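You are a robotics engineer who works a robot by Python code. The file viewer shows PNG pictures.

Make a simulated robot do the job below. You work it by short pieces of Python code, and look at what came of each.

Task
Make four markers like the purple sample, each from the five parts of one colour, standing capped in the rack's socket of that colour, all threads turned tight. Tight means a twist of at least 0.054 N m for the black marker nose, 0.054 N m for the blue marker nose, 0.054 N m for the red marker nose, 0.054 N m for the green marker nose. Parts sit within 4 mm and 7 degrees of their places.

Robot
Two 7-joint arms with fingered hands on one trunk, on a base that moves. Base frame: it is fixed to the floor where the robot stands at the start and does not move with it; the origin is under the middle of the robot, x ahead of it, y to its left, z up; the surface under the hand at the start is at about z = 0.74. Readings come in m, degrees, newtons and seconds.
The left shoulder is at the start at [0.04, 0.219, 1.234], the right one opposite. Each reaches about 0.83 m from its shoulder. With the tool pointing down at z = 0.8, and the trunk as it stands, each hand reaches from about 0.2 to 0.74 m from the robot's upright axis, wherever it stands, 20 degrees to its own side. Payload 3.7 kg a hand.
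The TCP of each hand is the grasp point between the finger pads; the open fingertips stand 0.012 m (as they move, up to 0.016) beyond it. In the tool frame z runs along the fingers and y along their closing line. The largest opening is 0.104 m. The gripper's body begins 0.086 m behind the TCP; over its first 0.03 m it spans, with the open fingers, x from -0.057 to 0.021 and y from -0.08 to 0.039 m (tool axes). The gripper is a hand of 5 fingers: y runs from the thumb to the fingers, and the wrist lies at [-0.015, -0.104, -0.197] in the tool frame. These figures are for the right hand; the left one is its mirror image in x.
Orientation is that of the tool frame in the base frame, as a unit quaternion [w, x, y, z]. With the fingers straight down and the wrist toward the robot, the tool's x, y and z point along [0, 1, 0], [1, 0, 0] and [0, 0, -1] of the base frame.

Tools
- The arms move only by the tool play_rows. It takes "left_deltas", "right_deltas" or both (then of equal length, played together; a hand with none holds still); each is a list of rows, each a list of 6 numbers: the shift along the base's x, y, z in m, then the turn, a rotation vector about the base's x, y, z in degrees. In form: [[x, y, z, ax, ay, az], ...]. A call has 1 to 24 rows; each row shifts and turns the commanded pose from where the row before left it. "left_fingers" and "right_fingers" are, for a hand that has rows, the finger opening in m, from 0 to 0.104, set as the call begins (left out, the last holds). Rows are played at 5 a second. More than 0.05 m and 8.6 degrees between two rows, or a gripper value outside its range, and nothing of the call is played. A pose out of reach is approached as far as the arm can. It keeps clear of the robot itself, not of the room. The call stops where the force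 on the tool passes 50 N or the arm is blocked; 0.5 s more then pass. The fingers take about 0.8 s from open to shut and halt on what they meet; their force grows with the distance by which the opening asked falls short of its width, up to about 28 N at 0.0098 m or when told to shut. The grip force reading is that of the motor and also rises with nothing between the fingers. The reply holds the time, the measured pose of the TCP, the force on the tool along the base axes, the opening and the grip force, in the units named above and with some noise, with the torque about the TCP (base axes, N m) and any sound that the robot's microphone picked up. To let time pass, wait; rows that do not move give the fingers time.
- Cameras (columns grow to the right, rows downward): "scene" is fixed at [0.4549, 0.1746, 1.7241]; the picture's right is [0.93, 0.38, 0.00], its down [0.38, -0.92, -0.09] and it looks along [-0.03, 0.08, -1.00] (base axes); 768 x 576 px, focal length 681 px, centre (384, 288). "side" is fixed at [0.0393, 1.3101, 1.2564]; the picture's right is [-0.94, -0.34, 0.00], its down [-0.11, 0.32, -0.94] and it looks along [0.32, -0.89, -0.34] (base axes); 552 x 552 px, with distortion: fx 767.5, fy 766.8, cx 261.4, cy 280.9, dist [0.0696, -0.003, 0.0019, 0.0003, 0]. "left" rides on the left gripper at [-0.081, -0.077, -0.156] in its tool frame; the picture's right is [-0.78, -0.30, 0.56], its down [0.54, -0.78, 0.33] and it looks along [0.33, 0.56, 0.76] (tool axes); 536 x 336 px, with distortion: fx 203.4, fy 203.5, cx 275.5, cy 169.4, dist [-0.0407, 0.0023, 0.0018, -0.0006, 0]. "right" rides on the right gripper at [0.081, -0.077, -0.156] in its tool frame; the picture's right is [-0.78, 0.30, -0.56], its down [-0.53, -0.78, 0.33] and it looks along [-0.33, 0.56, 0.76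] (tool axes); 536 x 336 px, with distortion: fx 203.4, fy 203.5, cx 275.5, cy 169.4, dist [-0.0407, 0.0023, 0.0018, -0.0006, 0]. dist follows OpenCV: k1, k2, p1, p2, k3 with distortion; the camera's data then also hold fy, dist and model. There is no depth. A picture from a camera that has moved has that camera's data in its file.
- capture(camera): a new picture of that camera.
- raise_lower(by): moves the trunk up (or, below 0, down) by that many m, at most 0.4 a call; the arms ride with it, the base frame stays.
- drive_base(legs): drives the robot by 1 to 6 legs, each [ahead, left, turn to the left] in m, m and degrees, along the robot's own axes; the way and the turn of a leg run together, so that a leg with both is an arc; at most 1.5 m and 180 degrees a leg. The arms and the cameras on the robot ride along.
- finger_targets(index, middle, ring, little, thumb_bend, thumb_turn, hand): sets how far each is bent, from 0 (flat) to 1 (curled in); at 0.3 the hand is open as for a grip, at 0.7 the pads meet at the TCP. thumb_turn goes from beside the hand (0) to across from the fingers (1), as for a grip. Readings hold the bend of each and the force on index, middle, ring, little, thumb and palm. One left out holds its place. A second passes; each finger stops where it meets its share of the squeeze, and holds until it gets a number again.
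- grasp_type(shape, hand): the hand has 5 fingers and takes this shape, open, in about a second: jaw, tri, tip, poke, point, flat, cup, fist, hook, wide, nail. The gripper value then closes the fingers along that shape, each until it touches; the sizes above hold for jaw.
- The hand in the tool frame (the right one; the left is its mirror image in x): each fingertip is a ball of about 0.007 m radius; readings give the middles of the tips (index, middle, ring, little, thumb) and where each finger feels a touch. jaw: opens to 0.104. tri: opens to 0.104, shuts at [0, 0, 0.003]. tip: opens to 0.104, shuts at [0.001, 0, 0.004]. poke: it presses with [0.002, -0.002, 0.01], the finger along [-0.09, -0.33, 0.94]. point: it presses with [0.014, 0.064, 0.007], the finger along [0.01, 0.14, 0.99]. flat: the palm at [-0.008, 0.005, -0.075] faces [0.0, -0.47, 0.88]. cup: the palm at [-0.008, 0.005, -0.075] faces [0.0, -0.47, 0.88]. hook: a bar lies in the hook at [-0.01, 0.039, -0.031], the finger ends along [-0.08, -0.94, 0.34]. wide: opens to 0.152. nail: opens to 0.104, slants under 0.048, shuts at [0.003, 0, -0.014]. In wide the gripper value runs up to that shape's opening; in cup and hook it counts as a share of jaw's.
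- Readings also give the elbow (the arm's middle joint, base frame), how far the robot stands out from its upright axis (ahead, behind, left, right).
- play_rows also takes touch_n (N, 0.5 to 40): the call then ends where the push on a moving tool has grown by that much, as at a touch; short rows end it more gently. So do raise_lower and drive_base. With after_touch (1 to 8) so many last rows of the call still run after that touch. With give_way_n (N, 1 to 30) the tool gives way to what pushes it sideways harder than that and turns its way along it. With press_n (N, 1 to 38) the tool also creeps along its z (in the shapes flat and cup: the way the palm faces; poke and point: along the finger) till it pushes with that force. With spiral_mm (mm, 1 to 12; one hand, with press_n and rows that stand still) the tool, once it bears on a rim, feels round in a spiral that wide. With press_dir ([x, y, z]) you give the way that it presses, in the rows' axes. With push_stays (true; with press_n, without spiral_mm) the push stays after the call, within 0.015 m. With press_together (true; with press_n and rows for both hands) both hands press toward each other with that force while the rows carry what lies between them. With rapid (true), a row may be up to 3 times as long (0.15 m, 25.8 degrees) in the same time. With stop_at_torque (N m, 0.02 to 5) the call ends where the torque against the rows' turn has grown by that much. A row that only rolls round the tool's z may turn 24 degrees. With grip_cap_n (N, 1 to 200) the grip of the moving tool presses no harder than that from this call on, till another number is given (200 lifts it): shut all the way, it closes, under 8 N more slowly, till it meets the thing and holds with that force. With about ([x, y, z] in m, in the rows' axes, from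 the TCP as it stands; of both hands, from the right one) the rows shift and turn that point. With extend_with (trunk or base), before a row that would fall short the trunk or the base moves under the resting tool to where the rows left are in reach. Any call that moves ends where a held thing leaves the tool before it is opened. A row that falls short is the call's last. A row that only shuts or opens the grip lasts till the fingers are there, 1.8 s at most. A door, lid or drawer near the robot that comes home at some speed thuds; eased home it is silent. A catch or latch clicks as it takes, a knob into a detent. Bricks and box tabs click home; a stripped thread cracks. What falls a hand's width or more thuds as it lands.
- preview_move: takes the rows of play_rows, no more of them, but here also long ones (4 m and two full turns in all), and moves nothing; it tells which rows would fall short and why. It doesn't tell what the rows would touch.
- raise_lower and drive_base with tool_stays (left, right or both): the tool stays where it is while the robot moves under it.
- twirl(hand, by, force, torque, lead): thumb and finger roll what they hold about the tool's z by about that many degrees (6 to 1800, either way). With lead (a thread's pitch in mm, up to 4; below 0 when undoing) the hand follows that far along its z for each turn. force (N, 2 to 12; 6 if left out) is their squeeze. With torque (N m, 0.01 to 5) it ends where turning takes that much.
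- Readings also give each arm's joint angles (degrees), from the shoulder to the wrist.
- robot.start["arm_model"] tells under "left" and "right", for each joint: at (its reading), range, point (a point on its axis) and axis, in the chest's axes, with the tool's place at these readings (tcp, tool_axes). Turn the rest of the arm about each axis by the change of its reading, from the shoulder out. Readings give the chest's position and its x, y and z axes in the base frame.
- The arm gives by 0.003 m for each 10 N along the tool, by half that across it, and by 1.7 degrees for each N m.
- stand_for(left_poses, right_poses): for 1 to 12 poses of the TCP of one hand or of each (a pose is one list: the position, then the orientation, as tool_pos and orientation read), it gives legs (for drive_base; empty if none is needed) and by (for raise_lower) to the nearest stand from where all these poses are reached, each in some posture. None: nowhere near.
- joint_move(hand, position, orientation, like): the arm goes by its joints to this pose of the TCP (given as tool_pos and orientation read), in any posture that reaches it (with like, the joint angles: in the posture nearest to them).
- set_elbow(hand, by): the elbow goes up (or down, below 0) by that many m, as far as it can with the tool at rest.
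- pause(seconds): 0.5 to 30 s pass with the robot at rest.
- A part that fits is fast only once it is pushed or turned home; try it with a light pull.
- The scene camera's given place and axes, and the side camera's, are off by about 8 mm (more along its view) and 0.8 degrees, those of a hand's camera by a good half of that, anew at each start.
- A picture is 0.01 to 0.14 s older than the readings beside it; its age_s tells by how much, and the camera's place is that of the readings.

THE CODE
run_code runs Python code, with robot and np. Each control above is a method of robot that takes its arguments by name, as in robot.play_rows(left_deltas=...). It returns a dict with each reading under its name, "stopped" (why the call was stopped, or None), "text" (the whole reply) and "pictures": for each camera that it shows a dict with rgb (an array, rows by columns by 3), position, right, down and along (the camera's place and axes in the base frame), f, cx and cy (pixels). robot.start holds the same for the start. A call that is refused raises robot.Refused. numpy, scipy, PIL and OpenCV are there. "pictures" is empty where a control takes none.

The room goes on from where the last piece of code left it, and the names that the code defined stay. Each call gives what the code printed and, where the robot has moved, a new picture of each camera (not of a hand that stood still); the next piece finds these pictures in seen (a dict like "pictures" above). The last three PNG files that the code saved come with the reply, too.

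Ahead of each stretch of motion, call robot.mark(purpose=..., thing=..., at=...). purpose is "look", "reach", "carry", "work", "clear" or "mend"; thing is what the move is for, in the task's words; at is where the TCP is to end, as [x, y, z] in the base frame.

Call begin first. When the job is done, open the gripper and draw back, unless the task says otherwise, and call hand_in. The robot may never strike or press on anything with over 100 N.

Request:
begin()

```text
The code runs in /workdir/runs/start0.
clock: 0.0
left_tool_pos: [0.332, 0.4256, 1.0052]
left_orientation: [0.001, 0.707, 0.708, 0.0]
left_contact_force: [0.2, -0.2, -0.8]
left_wrist_torque: [-0.01, -0.01, -0.02]
left_gripper_width: 0.1037
left_gripper_force: 0.1
left_shape: jaw
left_bend: [0.3, 0.3, 0.3, 0.3, 0.3, 0.97]
left_finger forces: [0.0, 0.1, 0.0, 0.1, 0.1, 0.0]
left_fingertips: [[-0.0065, 0.058, 0.0025], [0.0115, 0.0598, 0.0046], [0.0284, 0.0598, 0.0001], [0.0433, 0.0572, -0.0189], [0.0001, -0.0587, 0.0011]]
left_joint angles: [-19.4, 47.6, 42.7, 131.2, 59.9, -89.6, 8.2]
left_elbow: [-0.015, 0.4657, 1.0362]
right_tool_pos: [0.3566, 0.0536, 0.9438]
right_orientation: [0.0, 0.707, 0.707, -0.002]
right_contact_force: [0.1, 1.0, -0.4]
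right_wrist_torque: [-0.01, 0.01, -0.01]
right_gripper_width: 0.1035
right_gripper_force: 0.1
right_shape: jaw
right_bend: [0.3, 0.3, 0.3, 0.3, 0.3, 0.97]
right_finger forces: [0.0, 0.0, 0.0, 0.0, 0.0, 0.1]
right_fingertips: [[0.0057, 0.0579, 0.003], [-0.0107, 0.0585, 0.0042], [-0.0275, 0.0584, -0.0001], [-0.0425, 0.0569, -0.0184], [0.0003, -0.0589, 0.0016]]
right_joint angles: [21.3, -7.0, -55.1, 119.0, -18.4, -114.4, 45.8]
right_elbow: [0.1642, -0.1648, 0.9452]
trunk travel left (down, up): [-0.471, 0.0]
robot x, y, heading: [0.0008, 0.0026, -0.3]
stands out: [0.433, 0.289, 0.538, 0.276]
chest position: [0.0018, 0.003, 1.233]
chest axes: [[1.0, 0.0, -0.0007], [0.0, 1.0, -0.0023], [0.0007, 0.0023, 1.0]]
at 0 s; pictures: scene, right, left, side
```

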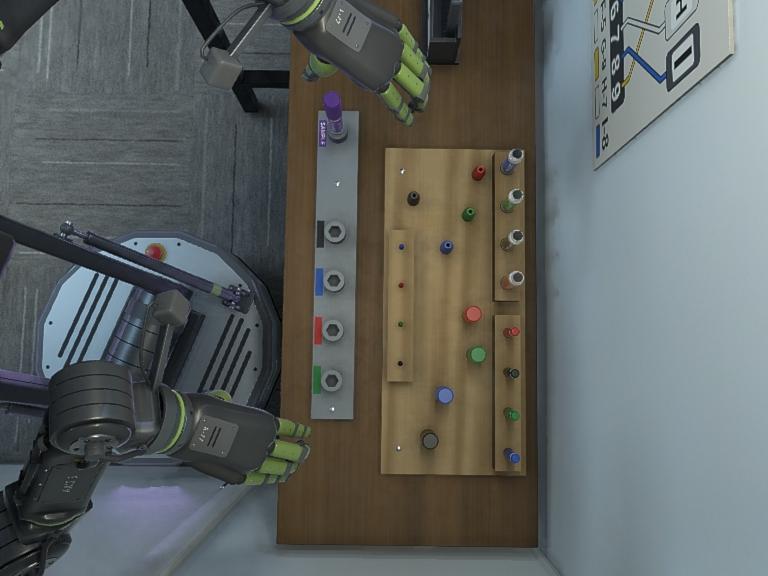

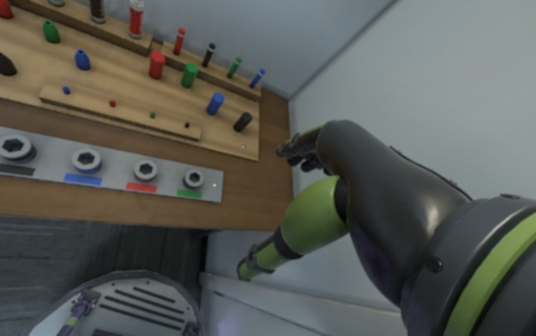

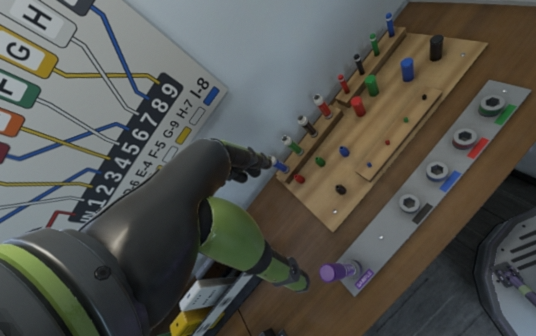

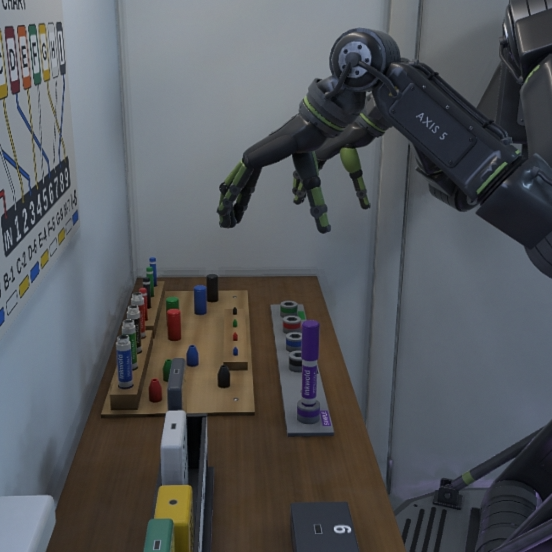

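```python
from PIL import Image
import cv2, os, json
print(robot.start.keys())
P=robot.start['pictures']
for k,v in P.items():
    print(k,{a:(b if a!='rgb' else b.shape) for a,b in v.items()})
def crop(img,box,s,name):
    x0,y0,x1,y1=box
    im=Image.fromarray(img).crop(box).resize(((x1-x0)*s,(y1-y0)*s),Image.LANCZOS)
    im.save(name)
crop(P['scene']['rgb'],(300,80,540,290),5,'a.png')
crop(P['scene']['rgb'],(300,280,540,490),5,'b.png')
crop(P['side']['rgb'],(90,240,350,450),5,'c.png')
print(robot.start['arm_model'])
print(os.getcwd(),os.listdir('.'))
```

```text
dict_keys(['stopped', 'text', 'clock', 'left_tool_pos', 'left_orientation', 'left_contact_force', 'left_wrist_torque', 'left_gripper_width', 'left_gripper_force', 'left_shape', 'left_bend', 'left_finger forces', 'left_fingertips', 'left_joint angles', 'left_elbow', 'right_tool_pos', 'right_orientation', 'right_contact_force', 'right_wrist_torque', 'right_gripper_width', 'right_gripper_force', 'right_shape', 'right_bend', 'right_finger forces', 'right_fingertips', 'right_joint angles', 'right_elbow', 'trunk travel left (down, up)', 'robot x, y, heading', 'stands out', 'chest position', 'chest axes', 'pictures', 'arm_model'])
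scene {'position': array([0.4549, 0.1746, 1.7241]), 'right': array([0.9256, 0.3785, 0.    ]), 'down': array([ 0.3771, -0.9221, -0.0872]), 'along': array([-0.033 ,  0.0808, -0.9962]), 'f': 681.1, 'cx': 384.0, 'cy': 288.0, 'age_s': 0.061, 'rgb': (576, 768, 3)}
right {'position': array([0.2791, 0.1353, 1.0982]), 'right': array([ 0.2966, -0.7749,  0.5583]), 'down': array([-0.7773, -0.5355, -0.3303]), 'along': array([ 0.5549, -0.336 , -0.7611]), 'f': 203.4, 'cx': 275.5, 'cy': 169.4, 'fy': 203.5, 'dist': array([-0.0407,  0.0023,  0.0018, -0.0006,  0.    ]), 'model': 'radial', 'age_s': 0.048, 'rgb': (336, 536, 3)}
left {'position': array([0.2548, 0.3452, 1.1596]), 'right': array([-0.2973, -0.7762, -0.5561]), 'down': array([-0.7763,  0.5356, -0.3324]), 'along': array([ 0.5558,  0.3329, -0.7617]), 'f': 203.4, 'cx': 275.5, 'cy': 169.4, 'fy': 203.5, 'dist': array([-0.0407,  0.0023,  0.0018, -0.0006,  0.    ]), 'model': 'radial', 'age_s': 0.031, 'rgb': (336, 536, 3)}
side {'position': array([0.0393, 1.3101, 1.2564]), 'right': array([-0.9414, -0.3372,  0.    ]), 'down': array([-0.1139,  0.318 , -0.9412]), 'along': array([ 0.3174, -0.8861, -0.3377]), 'f': 767.5, 'cx': 261.4, 'cy': 280.9, 'fy': 766.8, 'dist': array([ 0.0696, -0.003 ,  0.0019,  0.0003,  0.    ]), 'model': 'radial', 'age_s': 0.046, 'rgb': (552, 552, 3)}
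{'left': {'at': [-19.43, 47.61, 42.73, 131.22, 59.89, -89.64, 8.16], 'range': [[-66.0, 170.0], [-23.0, 147.0], [-147.0, 147.0], [2.0, 144.0], [-164.0, 164.0], [-115.0, 115.0], [-172.0, 172.0]], 'point': [[0.0391, 0.1478, 0.001], [0.0391, 0.2164, 0.0011], [0.0178, 0.2868, -0.0592], [-0.0147, 0.4602, -0.1955], [0.0677, 0.4639, -0.1466], [0.2257, 0.4353, -0.029], [0.2588, 0.4354, -0.0729]], 'axis': [[0.0, -1.0, -0.0023], [0.9433, 0.0007, -0.332], [0.2238, -0.74, 0.6342], [0.46, -0.4935, -0.7382], [-0.7938, 0.1439, -0.5909], [-0.1134, -0.9896, -0.0887], [-0.6024, -0.0025, 0.7982]], 'slides': [False, False, False, False, False, False, False], 'tcp': [0.3303, 0.4209, -0.2262], 'tool_axes': [[0.0002, 1.0, 0.0032], [1.0, -0.0002, 0.0008], [0.0008, 0.0032, -1.0]]}, 'right': {'at': [21.33, -6.98, -55.05, 119.05, -18.44, -114.38, 45.78], 'range': [[-66.0, 170.0], [-23.0, 147.0], [-147.0, 147.0], [2.0, 144.0], [-164.0, 164.0], [-115.0, 115.0], [-172.0, 172.0]], 'point': [[0.0391, -0.1534, 0.0003], [0.0391, -0.2219, 0.0001], [0.0735, -0.2102, -0.0878], [0.1638, -0.1665, -0.2869], [0.1992, -0.0955, -0.2333], [0.2508, 0.0341, -0.0911], [0.2839, 0.0342, -0.1351]], 'axis': [[0.0, -1.0, -0.0023], [-0.9313, 0.0008, -0.3644], [0.3617, 0.1235, -0.9241], [0.7887, -0.5691, 0.2326], [0.259, 0.6507, 0.7138], [0.5718, -0.6989, 0.4296], [0.6021, 0.0018, -0.7984]], 'slides': [False, False, False, False, False, False, False], 'tcp': [0.3553, 0.0496, -0.2883], 'tool_axes': [[0.0005, 1.0, 0.0027], [1.0, -0.0005, 0.0003], [0.0003, 0.0027, -1.0]]}}
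/workdir/runs/start0 ['now.json', '.link', '.new', 'a.png', '.mark', 'c.png', '.shown', 'printed.txt', 'pics', 'b.png']
at 0 s; pictures: a.png, b.png, c.png
```

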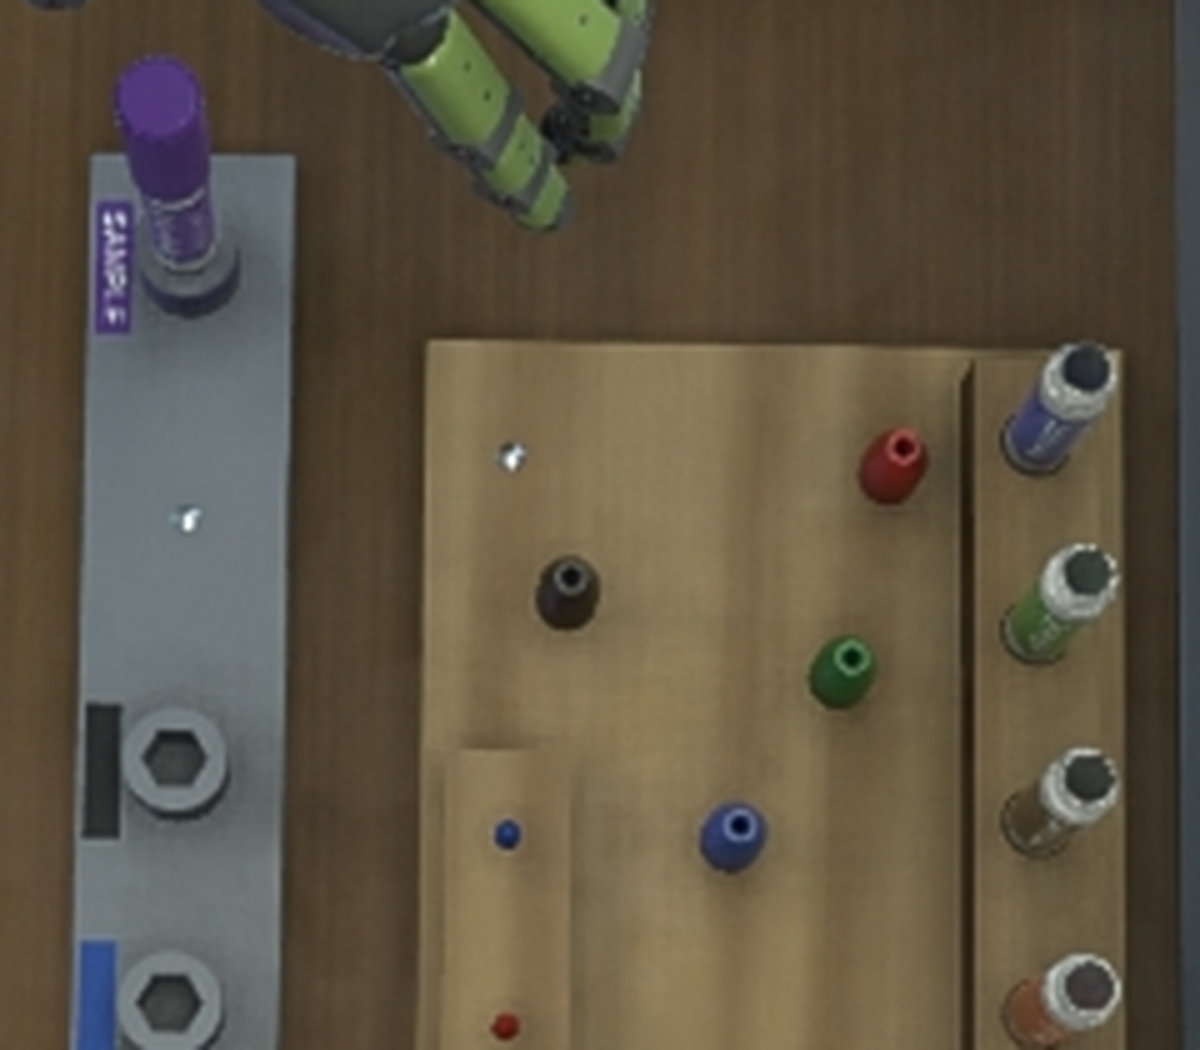

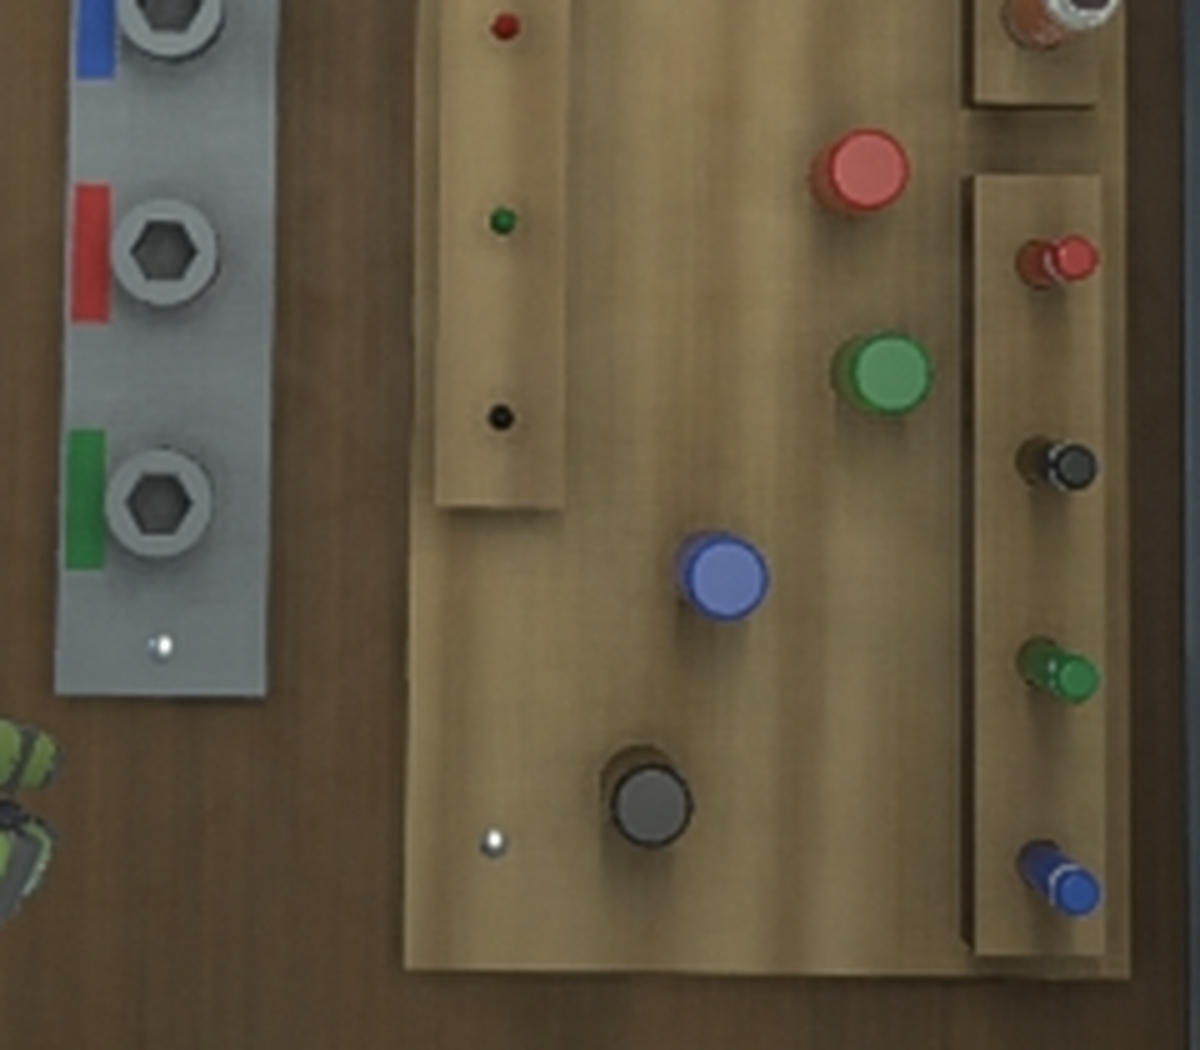

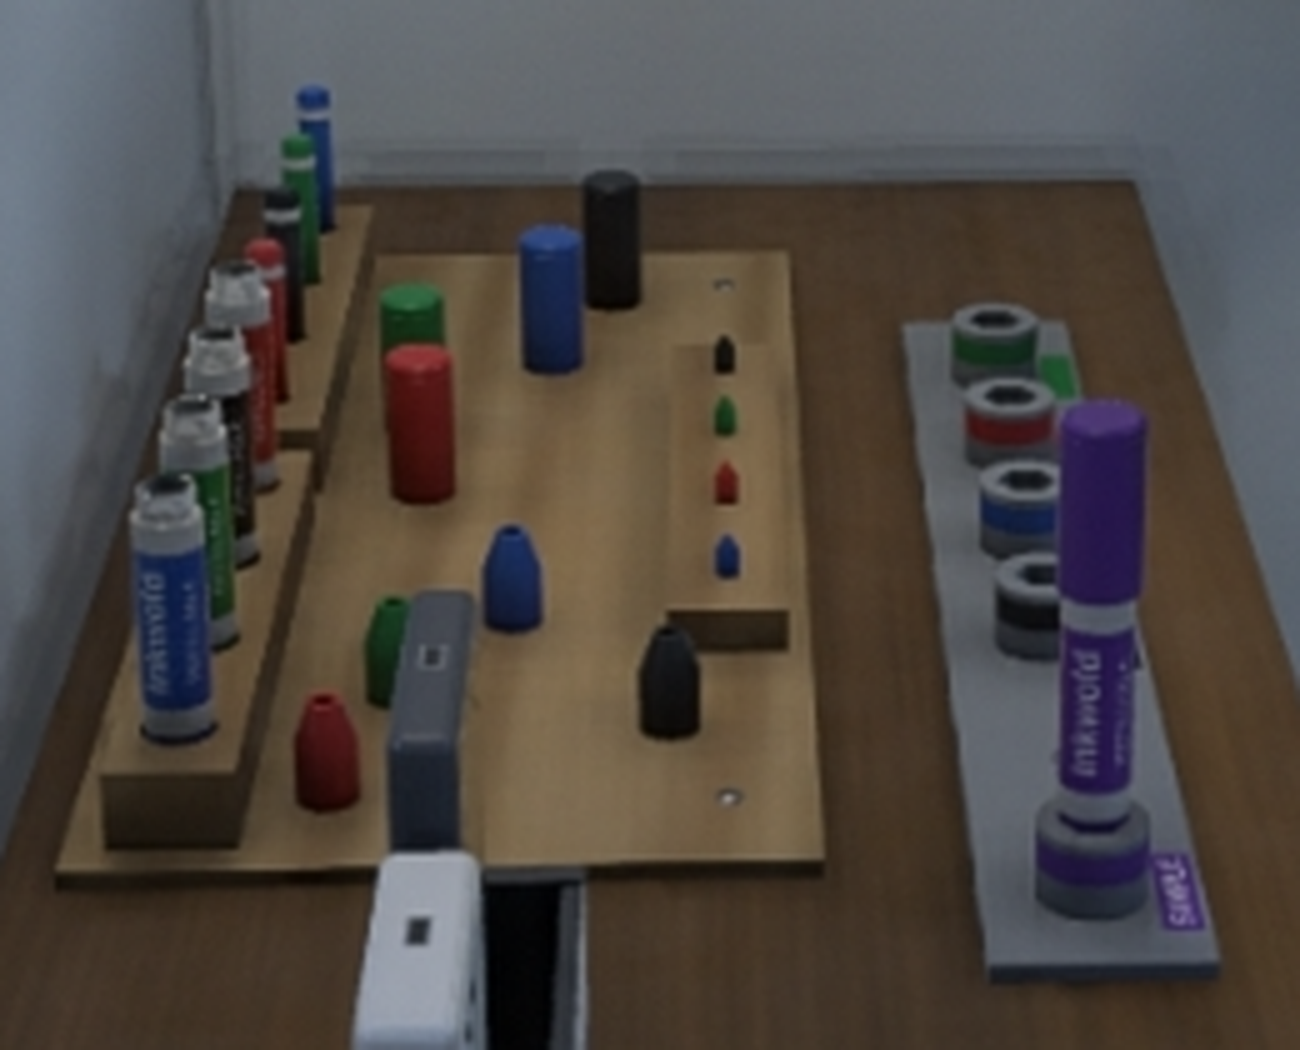

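```python
def avgcap(cam,n=8):
    acc=None
    for i in range(n):
        r=robot.capture(camera=cam)
        p=r['pictures'][cam]
        acc=p['rgb'].astype(np.float32) if acc is None else acc+p['rgb']
    q=dict(p); q['rgb']=np.clip(acc/n+0.5,0,255).astype(np.uint8); q['f32']=acc/n
    return q,r
S0={}
for c in ['scene','side','left','right']:
    S0[c],r=avgcap(c,12)
print(r['text'])
def crop(img,box,s,name,gamma=1.0):
    x0,y0,x1,y1=box
    a=img
    if gamma!=1.0: a=(255*(np.asarray(img)/255.)**gamma).astype(np.uint8)
    im=Image.fromarray(a).crop(box).resize(((x1-x0)*s,(y1-y0)*s),Image.BICUBIC)
    im.save(name)
crop(S0['side']['rgb'],(100,245,230,415),8,'a.png',0.75)
crop(S0['side']['rgb'],(210,275,345,445),8,'b.png',0.75)
crop(S0['right']['rgb'],(0,0,290,220),5,'c.png',0.8)
```

```text
taken
at 0 s; pictures: a.png, b.png, c.png
```

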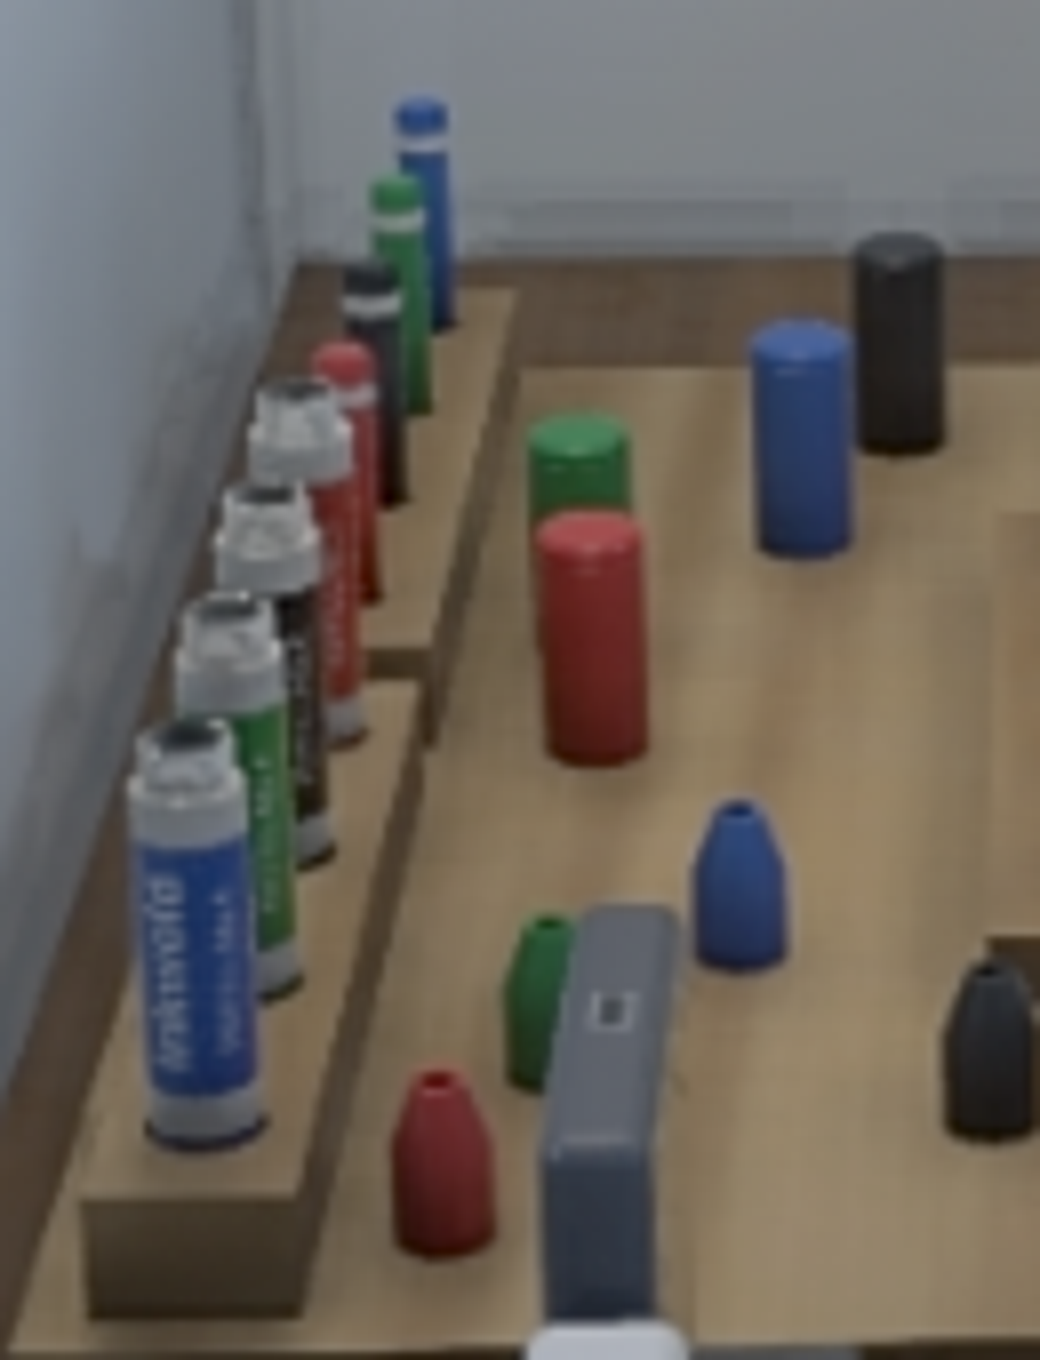

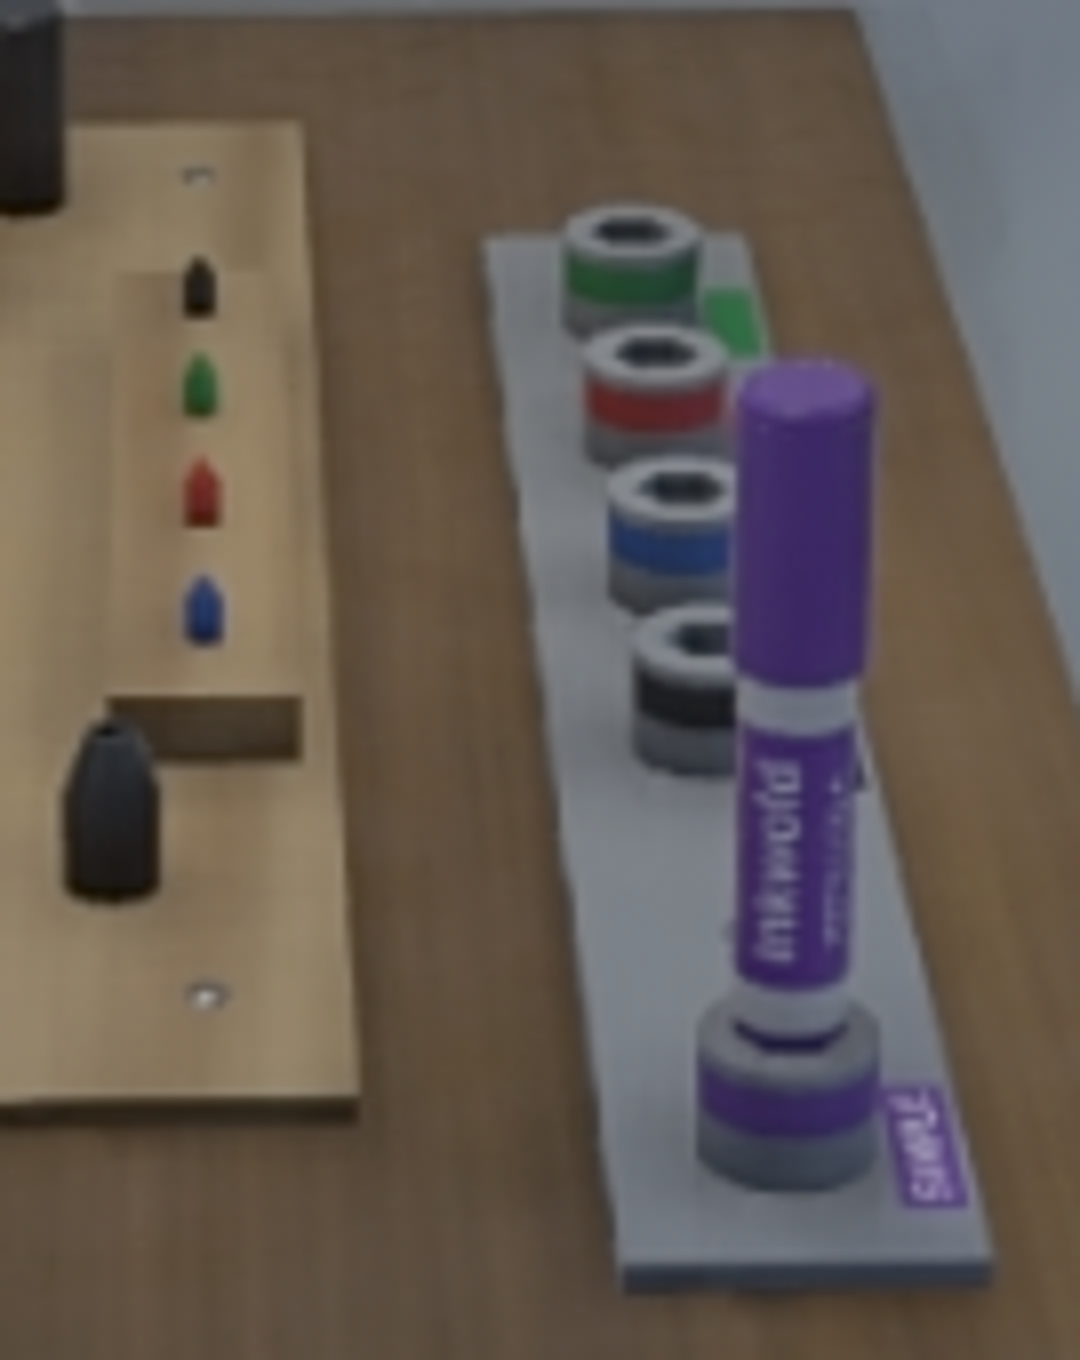

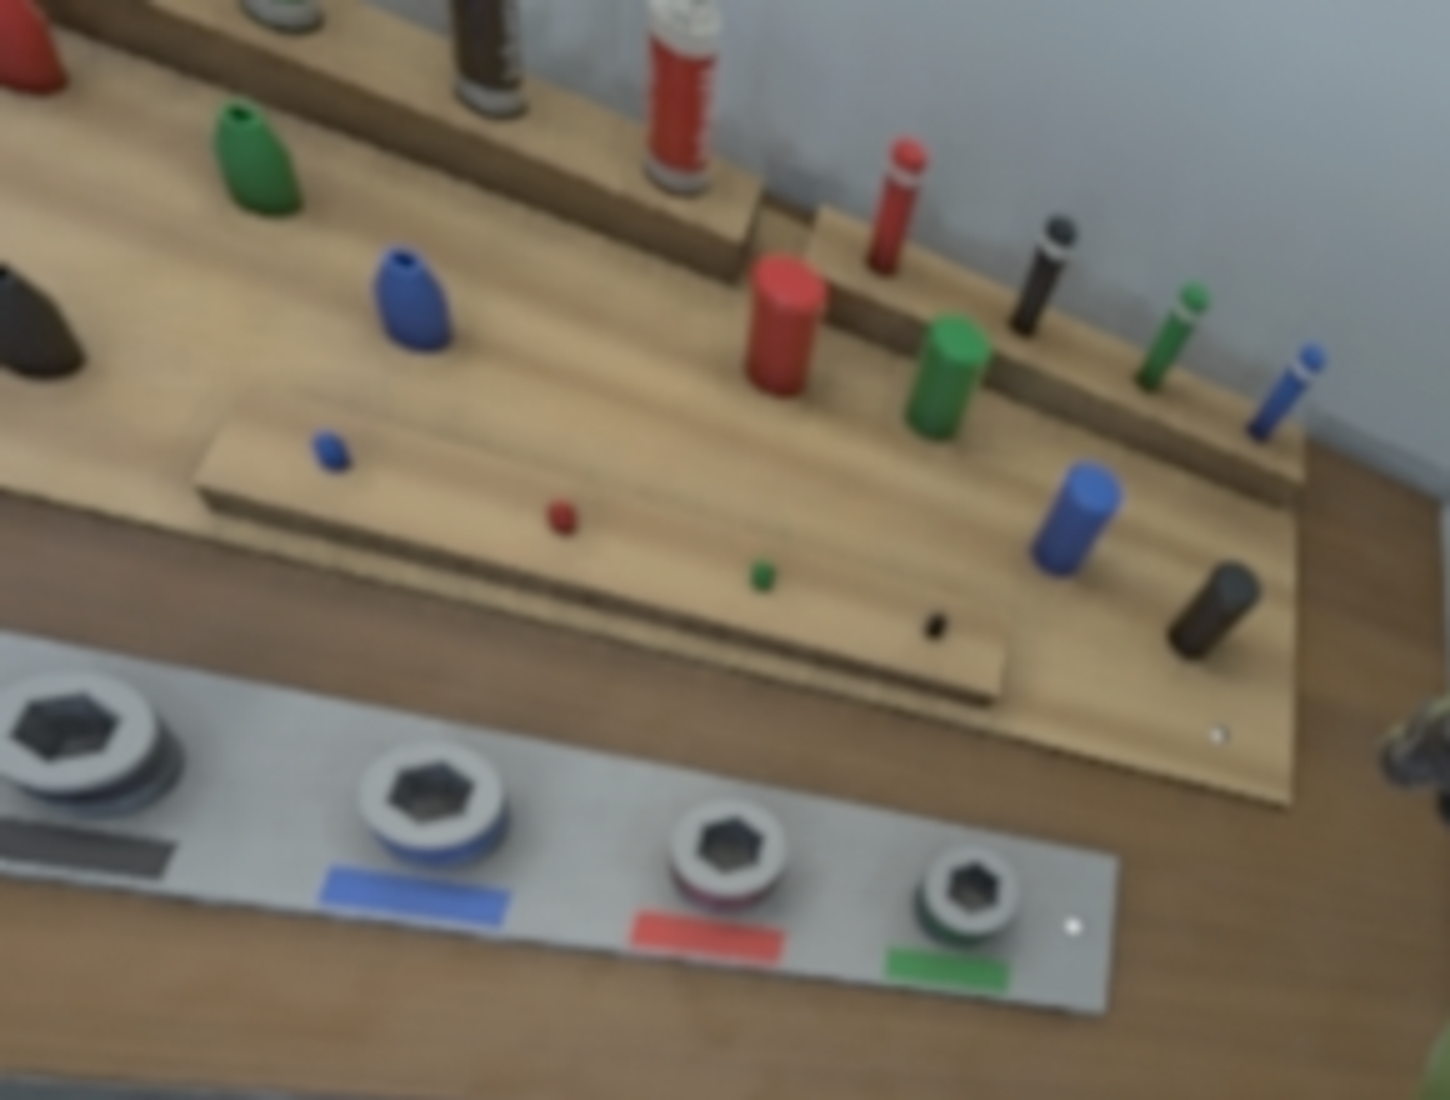

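```python
from PIL import ImageDraw
def gcrop(img,box,s,name,gamma=0.8,step=10,marks=None):
    x0,y0,x1,y1=box
    a=(255*(np.clip(np.asarray(img,dtype=float),0,255)/255.)**gamma).astype(np.uint8)
    im=Image.fromarray(a).crop(box).resize(((x1-x0)*s,(y1-y0)*s),Image.BICUBIC)
    d=ImageDraw.Draw(im)
    # pixel centre i at (i-x0+0.5)*s
    for x in range((x0//step+1)*step,x1,step):
        X=(x-x0+0.5)*s; d.line([(X,0),(X,8)],fill=(255,255,0)); d.text((X+2,8),str(x),fill=(255,255,0))
    for y in range((y0//step+1)*step,y1,step):
        Y=(y-y0+0.5)*s; d.line([(0,Y),(8,Y)],fill=(255,255,0)); d.text((10,Y-4),str(y),fill=(255,255,0))
    if marks is not None:
        for m in marks:
            X=(m[0]-x0+0.5)*s;Y=(m[1]-y0+0.5)*s
            d.ellipse([X-1.5,Y-1.5,X+1.5,Y+1.5],fill=(255,0,255))
    im.save(name)
gcrop(S0['left']['rgb'],(260,0,536,200),5,'a.png')
gcrop(S0['left']['rgb'],(260,110,536,310),5,'b.png')
gcrop(S0['scene']['rgb'],(270,0,560,576),2,'c.png',step=20)
```

```text
at 0 s; pictures: a.png, b.png, c.png
```

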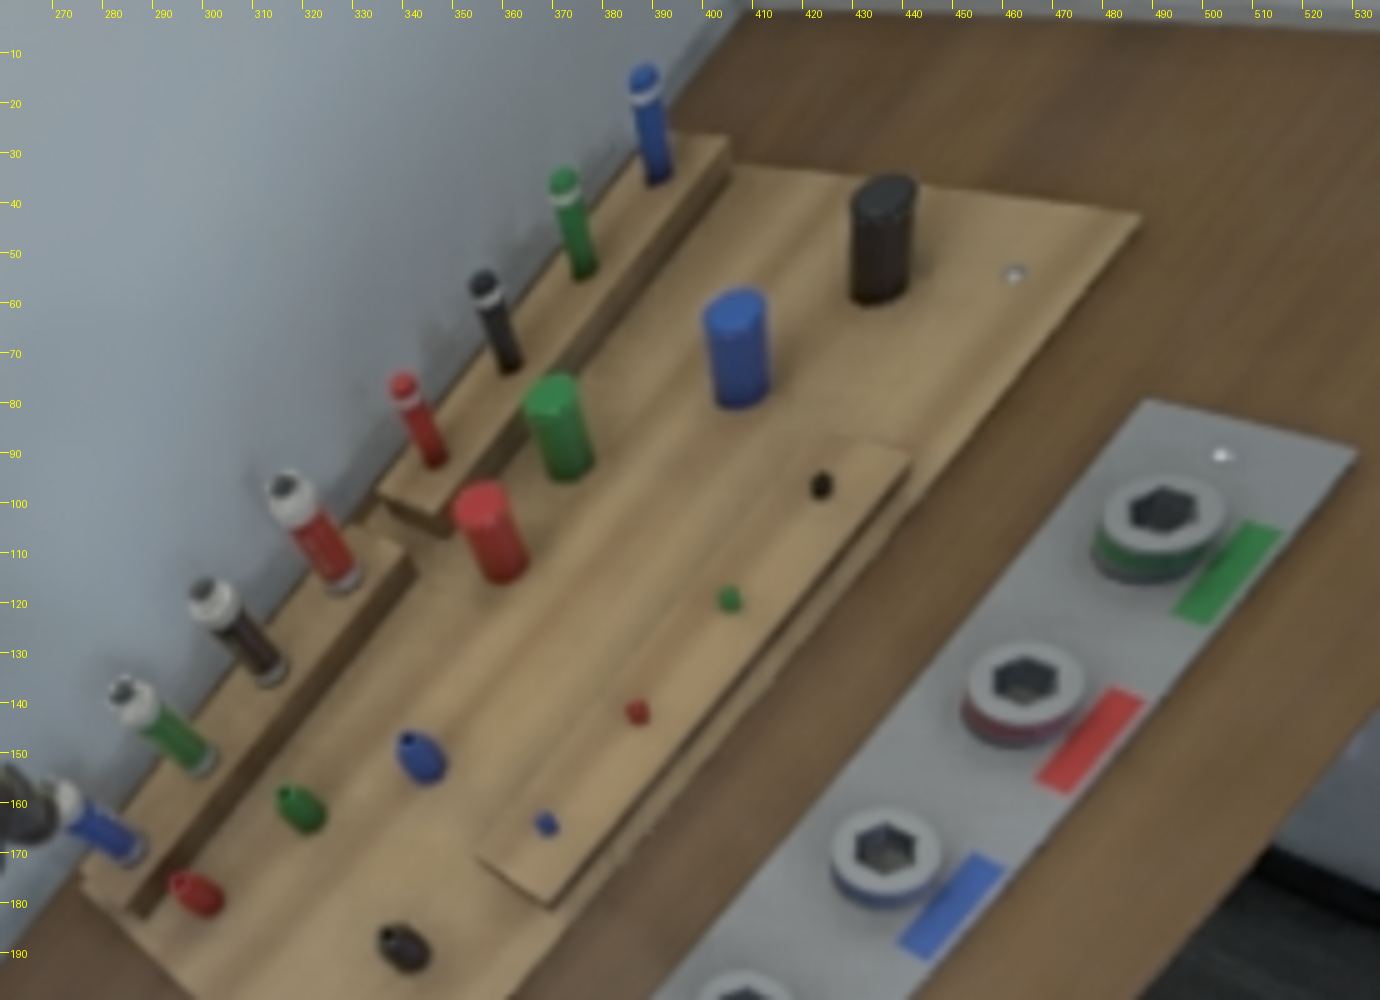

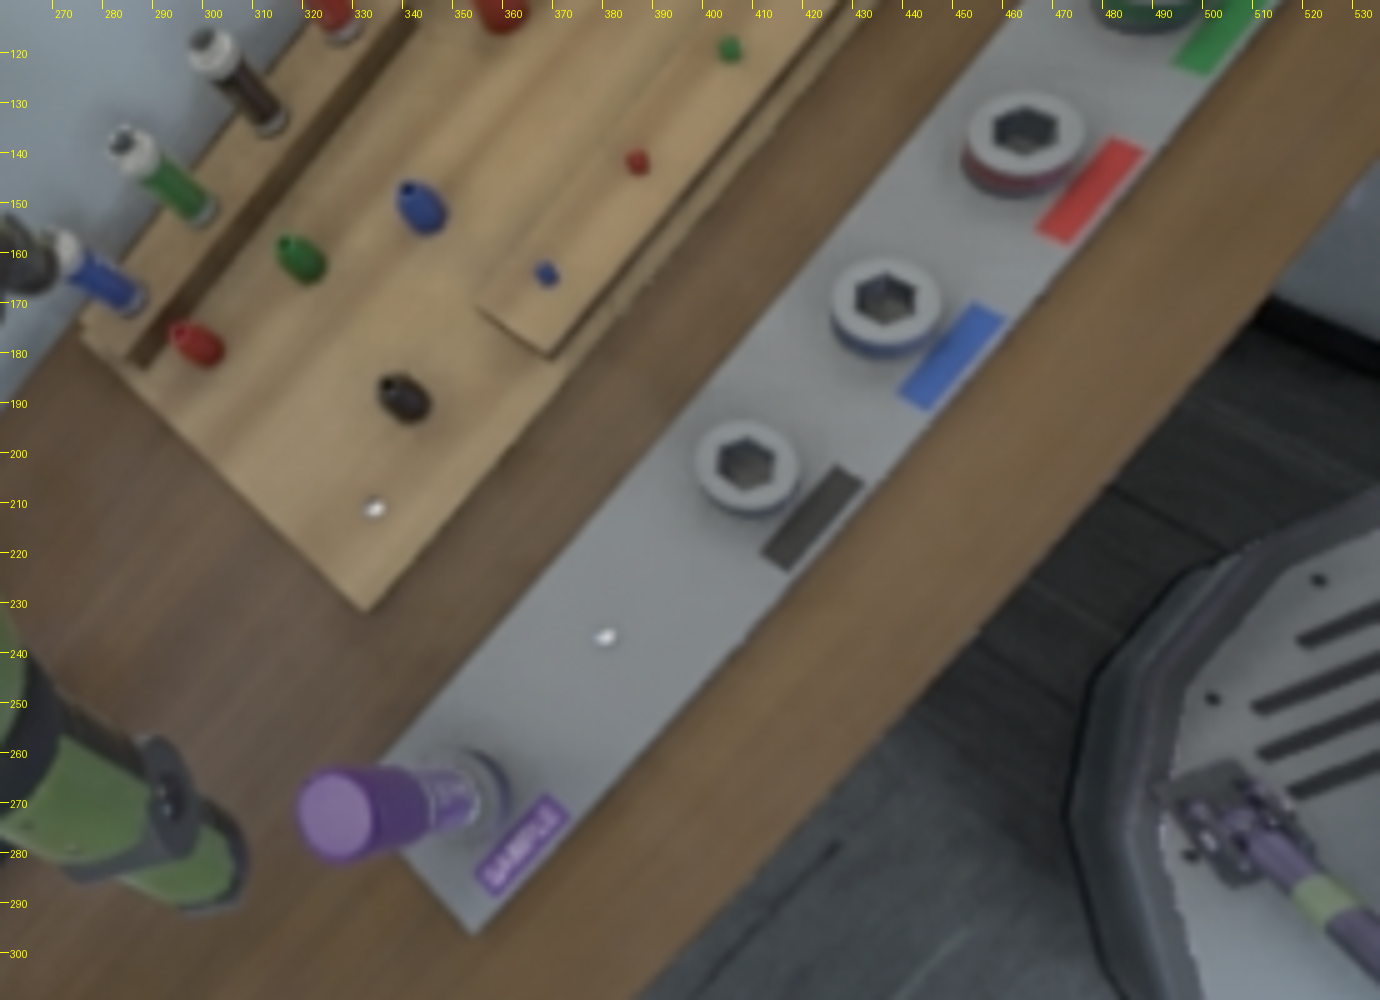

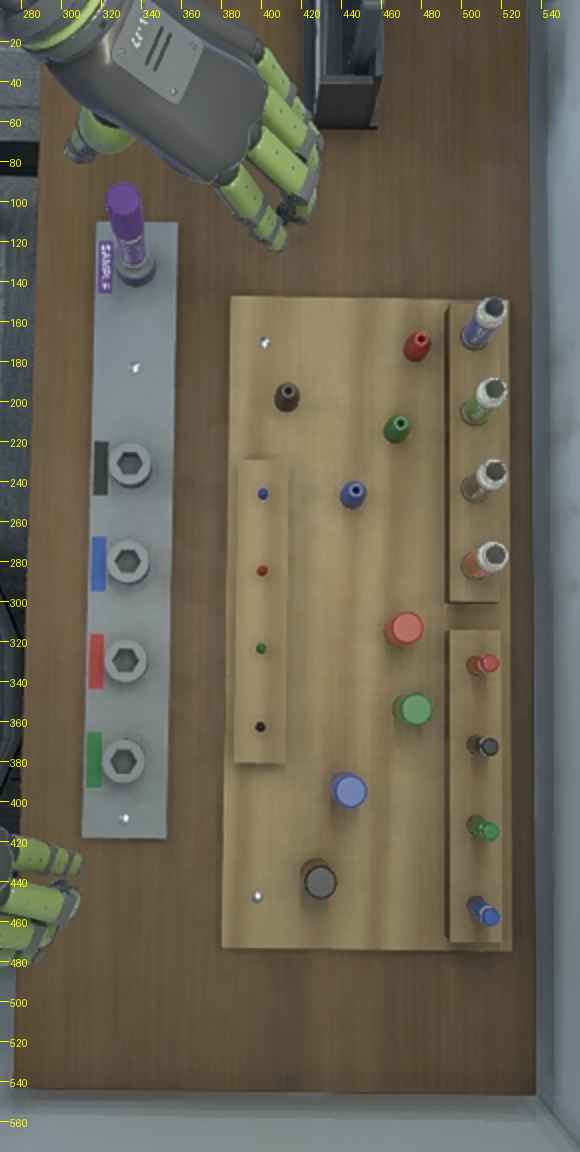

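```python
from scipy.spatial.transform import Rotation as Rot
from scipy.optimize import least_squares
np.set_printoptions(precision=4,suppress=True,linewidth=160)
def cv(d,x0,y0,s): return {k:(x0+v[0]/s-0.5,y0+v[1]/s-0.5) for k,v in d.items()}
obs={}
obs['scene']={**cv(dict(rLN=(92,155),rLF=(295,156),rsL=(187,519),bLN=(428,341),bLF=(1122,350),bsL=(511,456),so_k=(174,758),so_b=(169,1003),
 no_k=(571,576),no_r=(903,445),no_g=(852,656),no_b=(740,824),ba_b=(1086,368),ba_g=(1087,571),ba_k=(1089,775),ba_r=(1089,985),ni_b=(507,832),ni_r=(505,1026),samp=(158,97)),300,80,5),
 **cv(dict(so_r=(163,251),so_g=(159,502),rsR=(161,646),rRN=(55,693),rRF=(266,696),bRN=(405,968),bRF=(1130,977),bsR=(494,841),ca_r=(868,169),ca_g=(891,373),ca_b=(725,577),ca_k=(651,804),
 co_r=(1075,258),co_k=(1074,466),co_g=(1076,678),co_b=(1077,891),ni_g=(502,220),ni_k=(500,417)),300,280,5)}
obs['side']={**cv(dict(co_b=(421,108),co_g=(397,183),co_k=(371,268),co_r=(343,351),ba_r=(295,388),ba_k=(263,492),ba_g=(227,607),ba_b=(186,735),ca_k=(898,250),ca_b=(801,340),ca_g=(579,433),ca_r=(590,532),
 no_b=(739,808),no_g=(547,922),no_r=(438,1079),no_k=(987,969)),100,245,8),
 **cv(dict(bRN=(302,122),bLN=(358,1097),bsR=(198,176),bsL=(206,995),rRF=(483,238),rRN=(745,233),rLF=(620,1264),rLN=(992,1258),so_g=(631,230),so_r=(655,353),so_b=(682,487),samp=(807,388),
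 ni_k=(199,258),ni_g=(200,351),ni_r=(202,456),ni_b=(203,575)),210,275,8)}
obs['right']=cv(dict(no_g=(239,113),no_b=(402,259),ca_r=(789,281),ca_g=(958,339),ca_b=(1094,486),ca_k=(1233,584),co_r=(909,153),co_k=(1060,229),co_g=(1194,296),co_b=(1313,356),
 bRN=(1290,803),bsR=(1218,735),rRF=(1117,857),rRN=(1106,1011),rsR=(1072,926),so_k=(66,727),so_b=(431,792),so_r=(730,843),so_g=(973,887)),0,0,5)
obs['left']={**cv(dict(co_b=(644,76),co_g=(564,180),co_k=(484,281),co_r=(403,384),ca_k=(884,196),ca_b=(735,310),ca_g=(552,396),ca_r=(482,502),ba_r=(284,487),ba_k=(204,590),ba_g=(123,692),
 no_b=(408,741),no_g=(285,795),no_r=(178,882),no_k=(388,935),bRN=(1142,215),bsR=(1014,273),rRF=(1146,399),rRN=(1359,453),rsR=(1221,455),so_g=(1164,509),so_r=(1025,680),so_b=(885,848)),260,0,5),
 **cv(dict(so_k=(745,463),rsL=(605,637),bsL=(374,509),bLN=(366,612),rLN=(473,935),samp=(335,815)),260,110,5)}
def camRP(p):
    R=np.array([p['right'],p['down'],p['along']]).T
    u,_,vt=np.linalg.svd(R); return u@vt,np.array(p['position'],float)
def proj(p,X,corr=None):
    R,t=camRP(p)
    if corr is not None:
        t=t+R@corr[:3]; R=R@Rot.from_rotvec(corr[3:6]).as_matrix()
    Xc=(np.atleast_2d(X)-t)@R
    x=Xc[:,0]/Xc[:,2];y=Xc[:,1]/Xc[:,2]
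    if 'dist' in p:
        k1,k2,p1,p2,k3=p['dist'];r2=x*x+y*y;rad=1+k1*r2+k2*r2*r2+k3*r2**3
        x,y=x*rad+2*p1*x*y+p2*(r2+2*x*x),y*rad+p1*(r2+2*y*y)+2*p2*x*y
    return np.stack([p['f']*x+p['cx'],p.get('fy',p['f'])*y+p['cy']],1)
def ray(p,uv,corr=None):
    R,t=camRP(p)
    if corr is not None:
        t=t+R@corr[:3]; R=R@Rot.from_rotvec(corr[3:6]).as_matrix()
    K=np.array([[p['f'],0,p['cx']],[0,p.get('fy',p['f']),p['cy']],[0,0,1]])
    xy=cv2.undistortPoints(np.array([[uv]],float),K,np.array(p.get('dist',np.zeros(5)),float)).ravel()
    d=R@np.array([xy[0],xy[1],1]); return t,d/np.linalg.norm(d)
def onz(p,uv,z,corr=None):
    t,d=ray(p,uv,corr); return t+d*(z-t[2])/d[2]
cams=['scene','side','left','right']
names=sorted({k for c in cams for k in obs[c]})
names=[n for n in names if sum(n in obs[c] for c in cams)>=2]
X0=np.array([onz(S0['scene'],obs['scene'][n],0.78) for n in names])
def res(v):
    cs=v[:24].reshape(4,6);X=v[24:].reshape(-1,3);r=[]
    for i,c in enumerate(cams):
        idx=[j for j,n in enumerate(names) if n in obs[c]]
        r.append(((proj(S0[c],X[idx],cs[i])-np.array([obs[c][names[j]] for j in idx]))/0.35).ravel())
        sp,sr=(0.006,np.radians(0.6)) if i<2 else (0.003,np.radians(0.35))
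        r.append(cs[i,:3]/sp);r.append(cs[i,3:]/sr)
    for g in ['so_','no_','ba_','ca_','co_','ni_']:
        z=X[[j for j,n in enumerate(names) if n.startswith(g)],2]; r.append((z-z.mean())/0.0003)
    for g in [('rLN','rLF','rRN','rRF'),('bLN','bRN')]:
        z=X[[names.index(n) for n in g],2]; r.append((z-z.mean())/0.0003)
    return np.concatenate(r)
sol=least_squares(res,np.concatenate([np.zeros(24),X0.ravel()]),loss='soft_l1')
CORR={c:sol.x[:24].reshape(4,6)[i] for i,c in enumerate(cams)}
PT={n:sol.x[24:].reshape(-1,3)[j] for j,n in enumerate(names)}
for c in cams:
    e=np.array([proj(S0[c],PT[n],CORR[c])[0]-obs[c][n] for n in names if n in obs[c]])
    print(c,CORR[c][:3]*1000,np.degrees(CORR[c][3:]),'rms',e.std(0),abs(e).max())
for n in names: print(n,PT[n])
d=PT['so_k']-PT['so_g'];print('rack dir',np.degrees(np.arctan2(d[1],d[0])),np.linalg.norm(d)/3)
d=PT['bLN']-PT['bRN'];print('board dir',np.degrees(np.arctan2(d[1],d[0])),np.linalg.norm(d))
```

```text
scene [ 5.176  -1.715   4.6328] [ 0.4973  0.3297 -0.4619] rms [0.1054 0.0883] 0.23685790614803182
side [ 0.903   1.0153 -0.8563] [ 0.1006  0.1346 -0.2739] rms [0.1513 0.1556] 0.5978037727193737
left [-1.0599 -0.8558 -0.5356] [ 0.0892 -0.1487 -0.2835] rms [0.1434 0.2217] 0.5466547177127694
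right [ 0.4986  1.7555 -0.0475] [-0.3004  0.0349  0.3883] rms [0.2231 0.1373] 0.6335113299805073
bLN [0.3504 0.4584 0.7469]
bRN [0.5243 0.0256 0.747 ]
ba_b [0.524  0.4912 0.843 ]
ba_g [0.5445 0.4405 0.8431]
ba_k [0.5649 0.3901 0.8431]
ba_r [0.5854 0.3393 0.843 ]
bsL [0.3861 0.436  0.7475]
bsR [0.5338 0.0672 0.7473]
ca_b [0.5611 0.1612 0.7947]
ca_g [0.5815 0.2291 0.7946]
ca_k [0.5651 0.0981 0.7946]
ca_r [0.5552 0.2779 0.7947]
co_b [0.672  0.1223 0.8236]
co_g [0.6516 0.173  0.8235]
co_k [0.6311 0.2236 0.8235]
co_r [0.6112 0.2741 0.8236]
ni_b [0.4286 0.3289 0.7741]
ni_g [0.4691 0.2278 0.7742]
ni_k [0.4893 0.1775 0.774 ]
ni_r [0.449  0.278  0.7742]
no_b [0.4878 0.3555 0.7774]
no_g [0.4991 0.412  0.7774]
no_k [0.4175 0.4026 0.7774]
no_r [0.4895 0.4738 0.7774]
rLF [0.2928 0.4946 0.7469]
rLN [0.2378 0.472  0.7468]
rRF [0.4591 0.0796 0.7468]
rRN [0.4039 0.0576 0.7468]
rsL [0.3064 0.3824 0.747 ]
rsR [0.4266 0.0813 0.7463]
samp [0.2779 0.4515 0.8823]
so_b [0.3594 0.2482 0.7693]
so_g [0.4113 0.1191 0.7693]
so_k [0.3335 0.3128 0.7692]
so_r [0.3854 0.1837 0.7693]
rack dir 111.8926070385631 0.06960268966432777
board dir 111.88969323720585 0.4664363810366335
at 0 s; pictures: none, as the robot has not moved
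```

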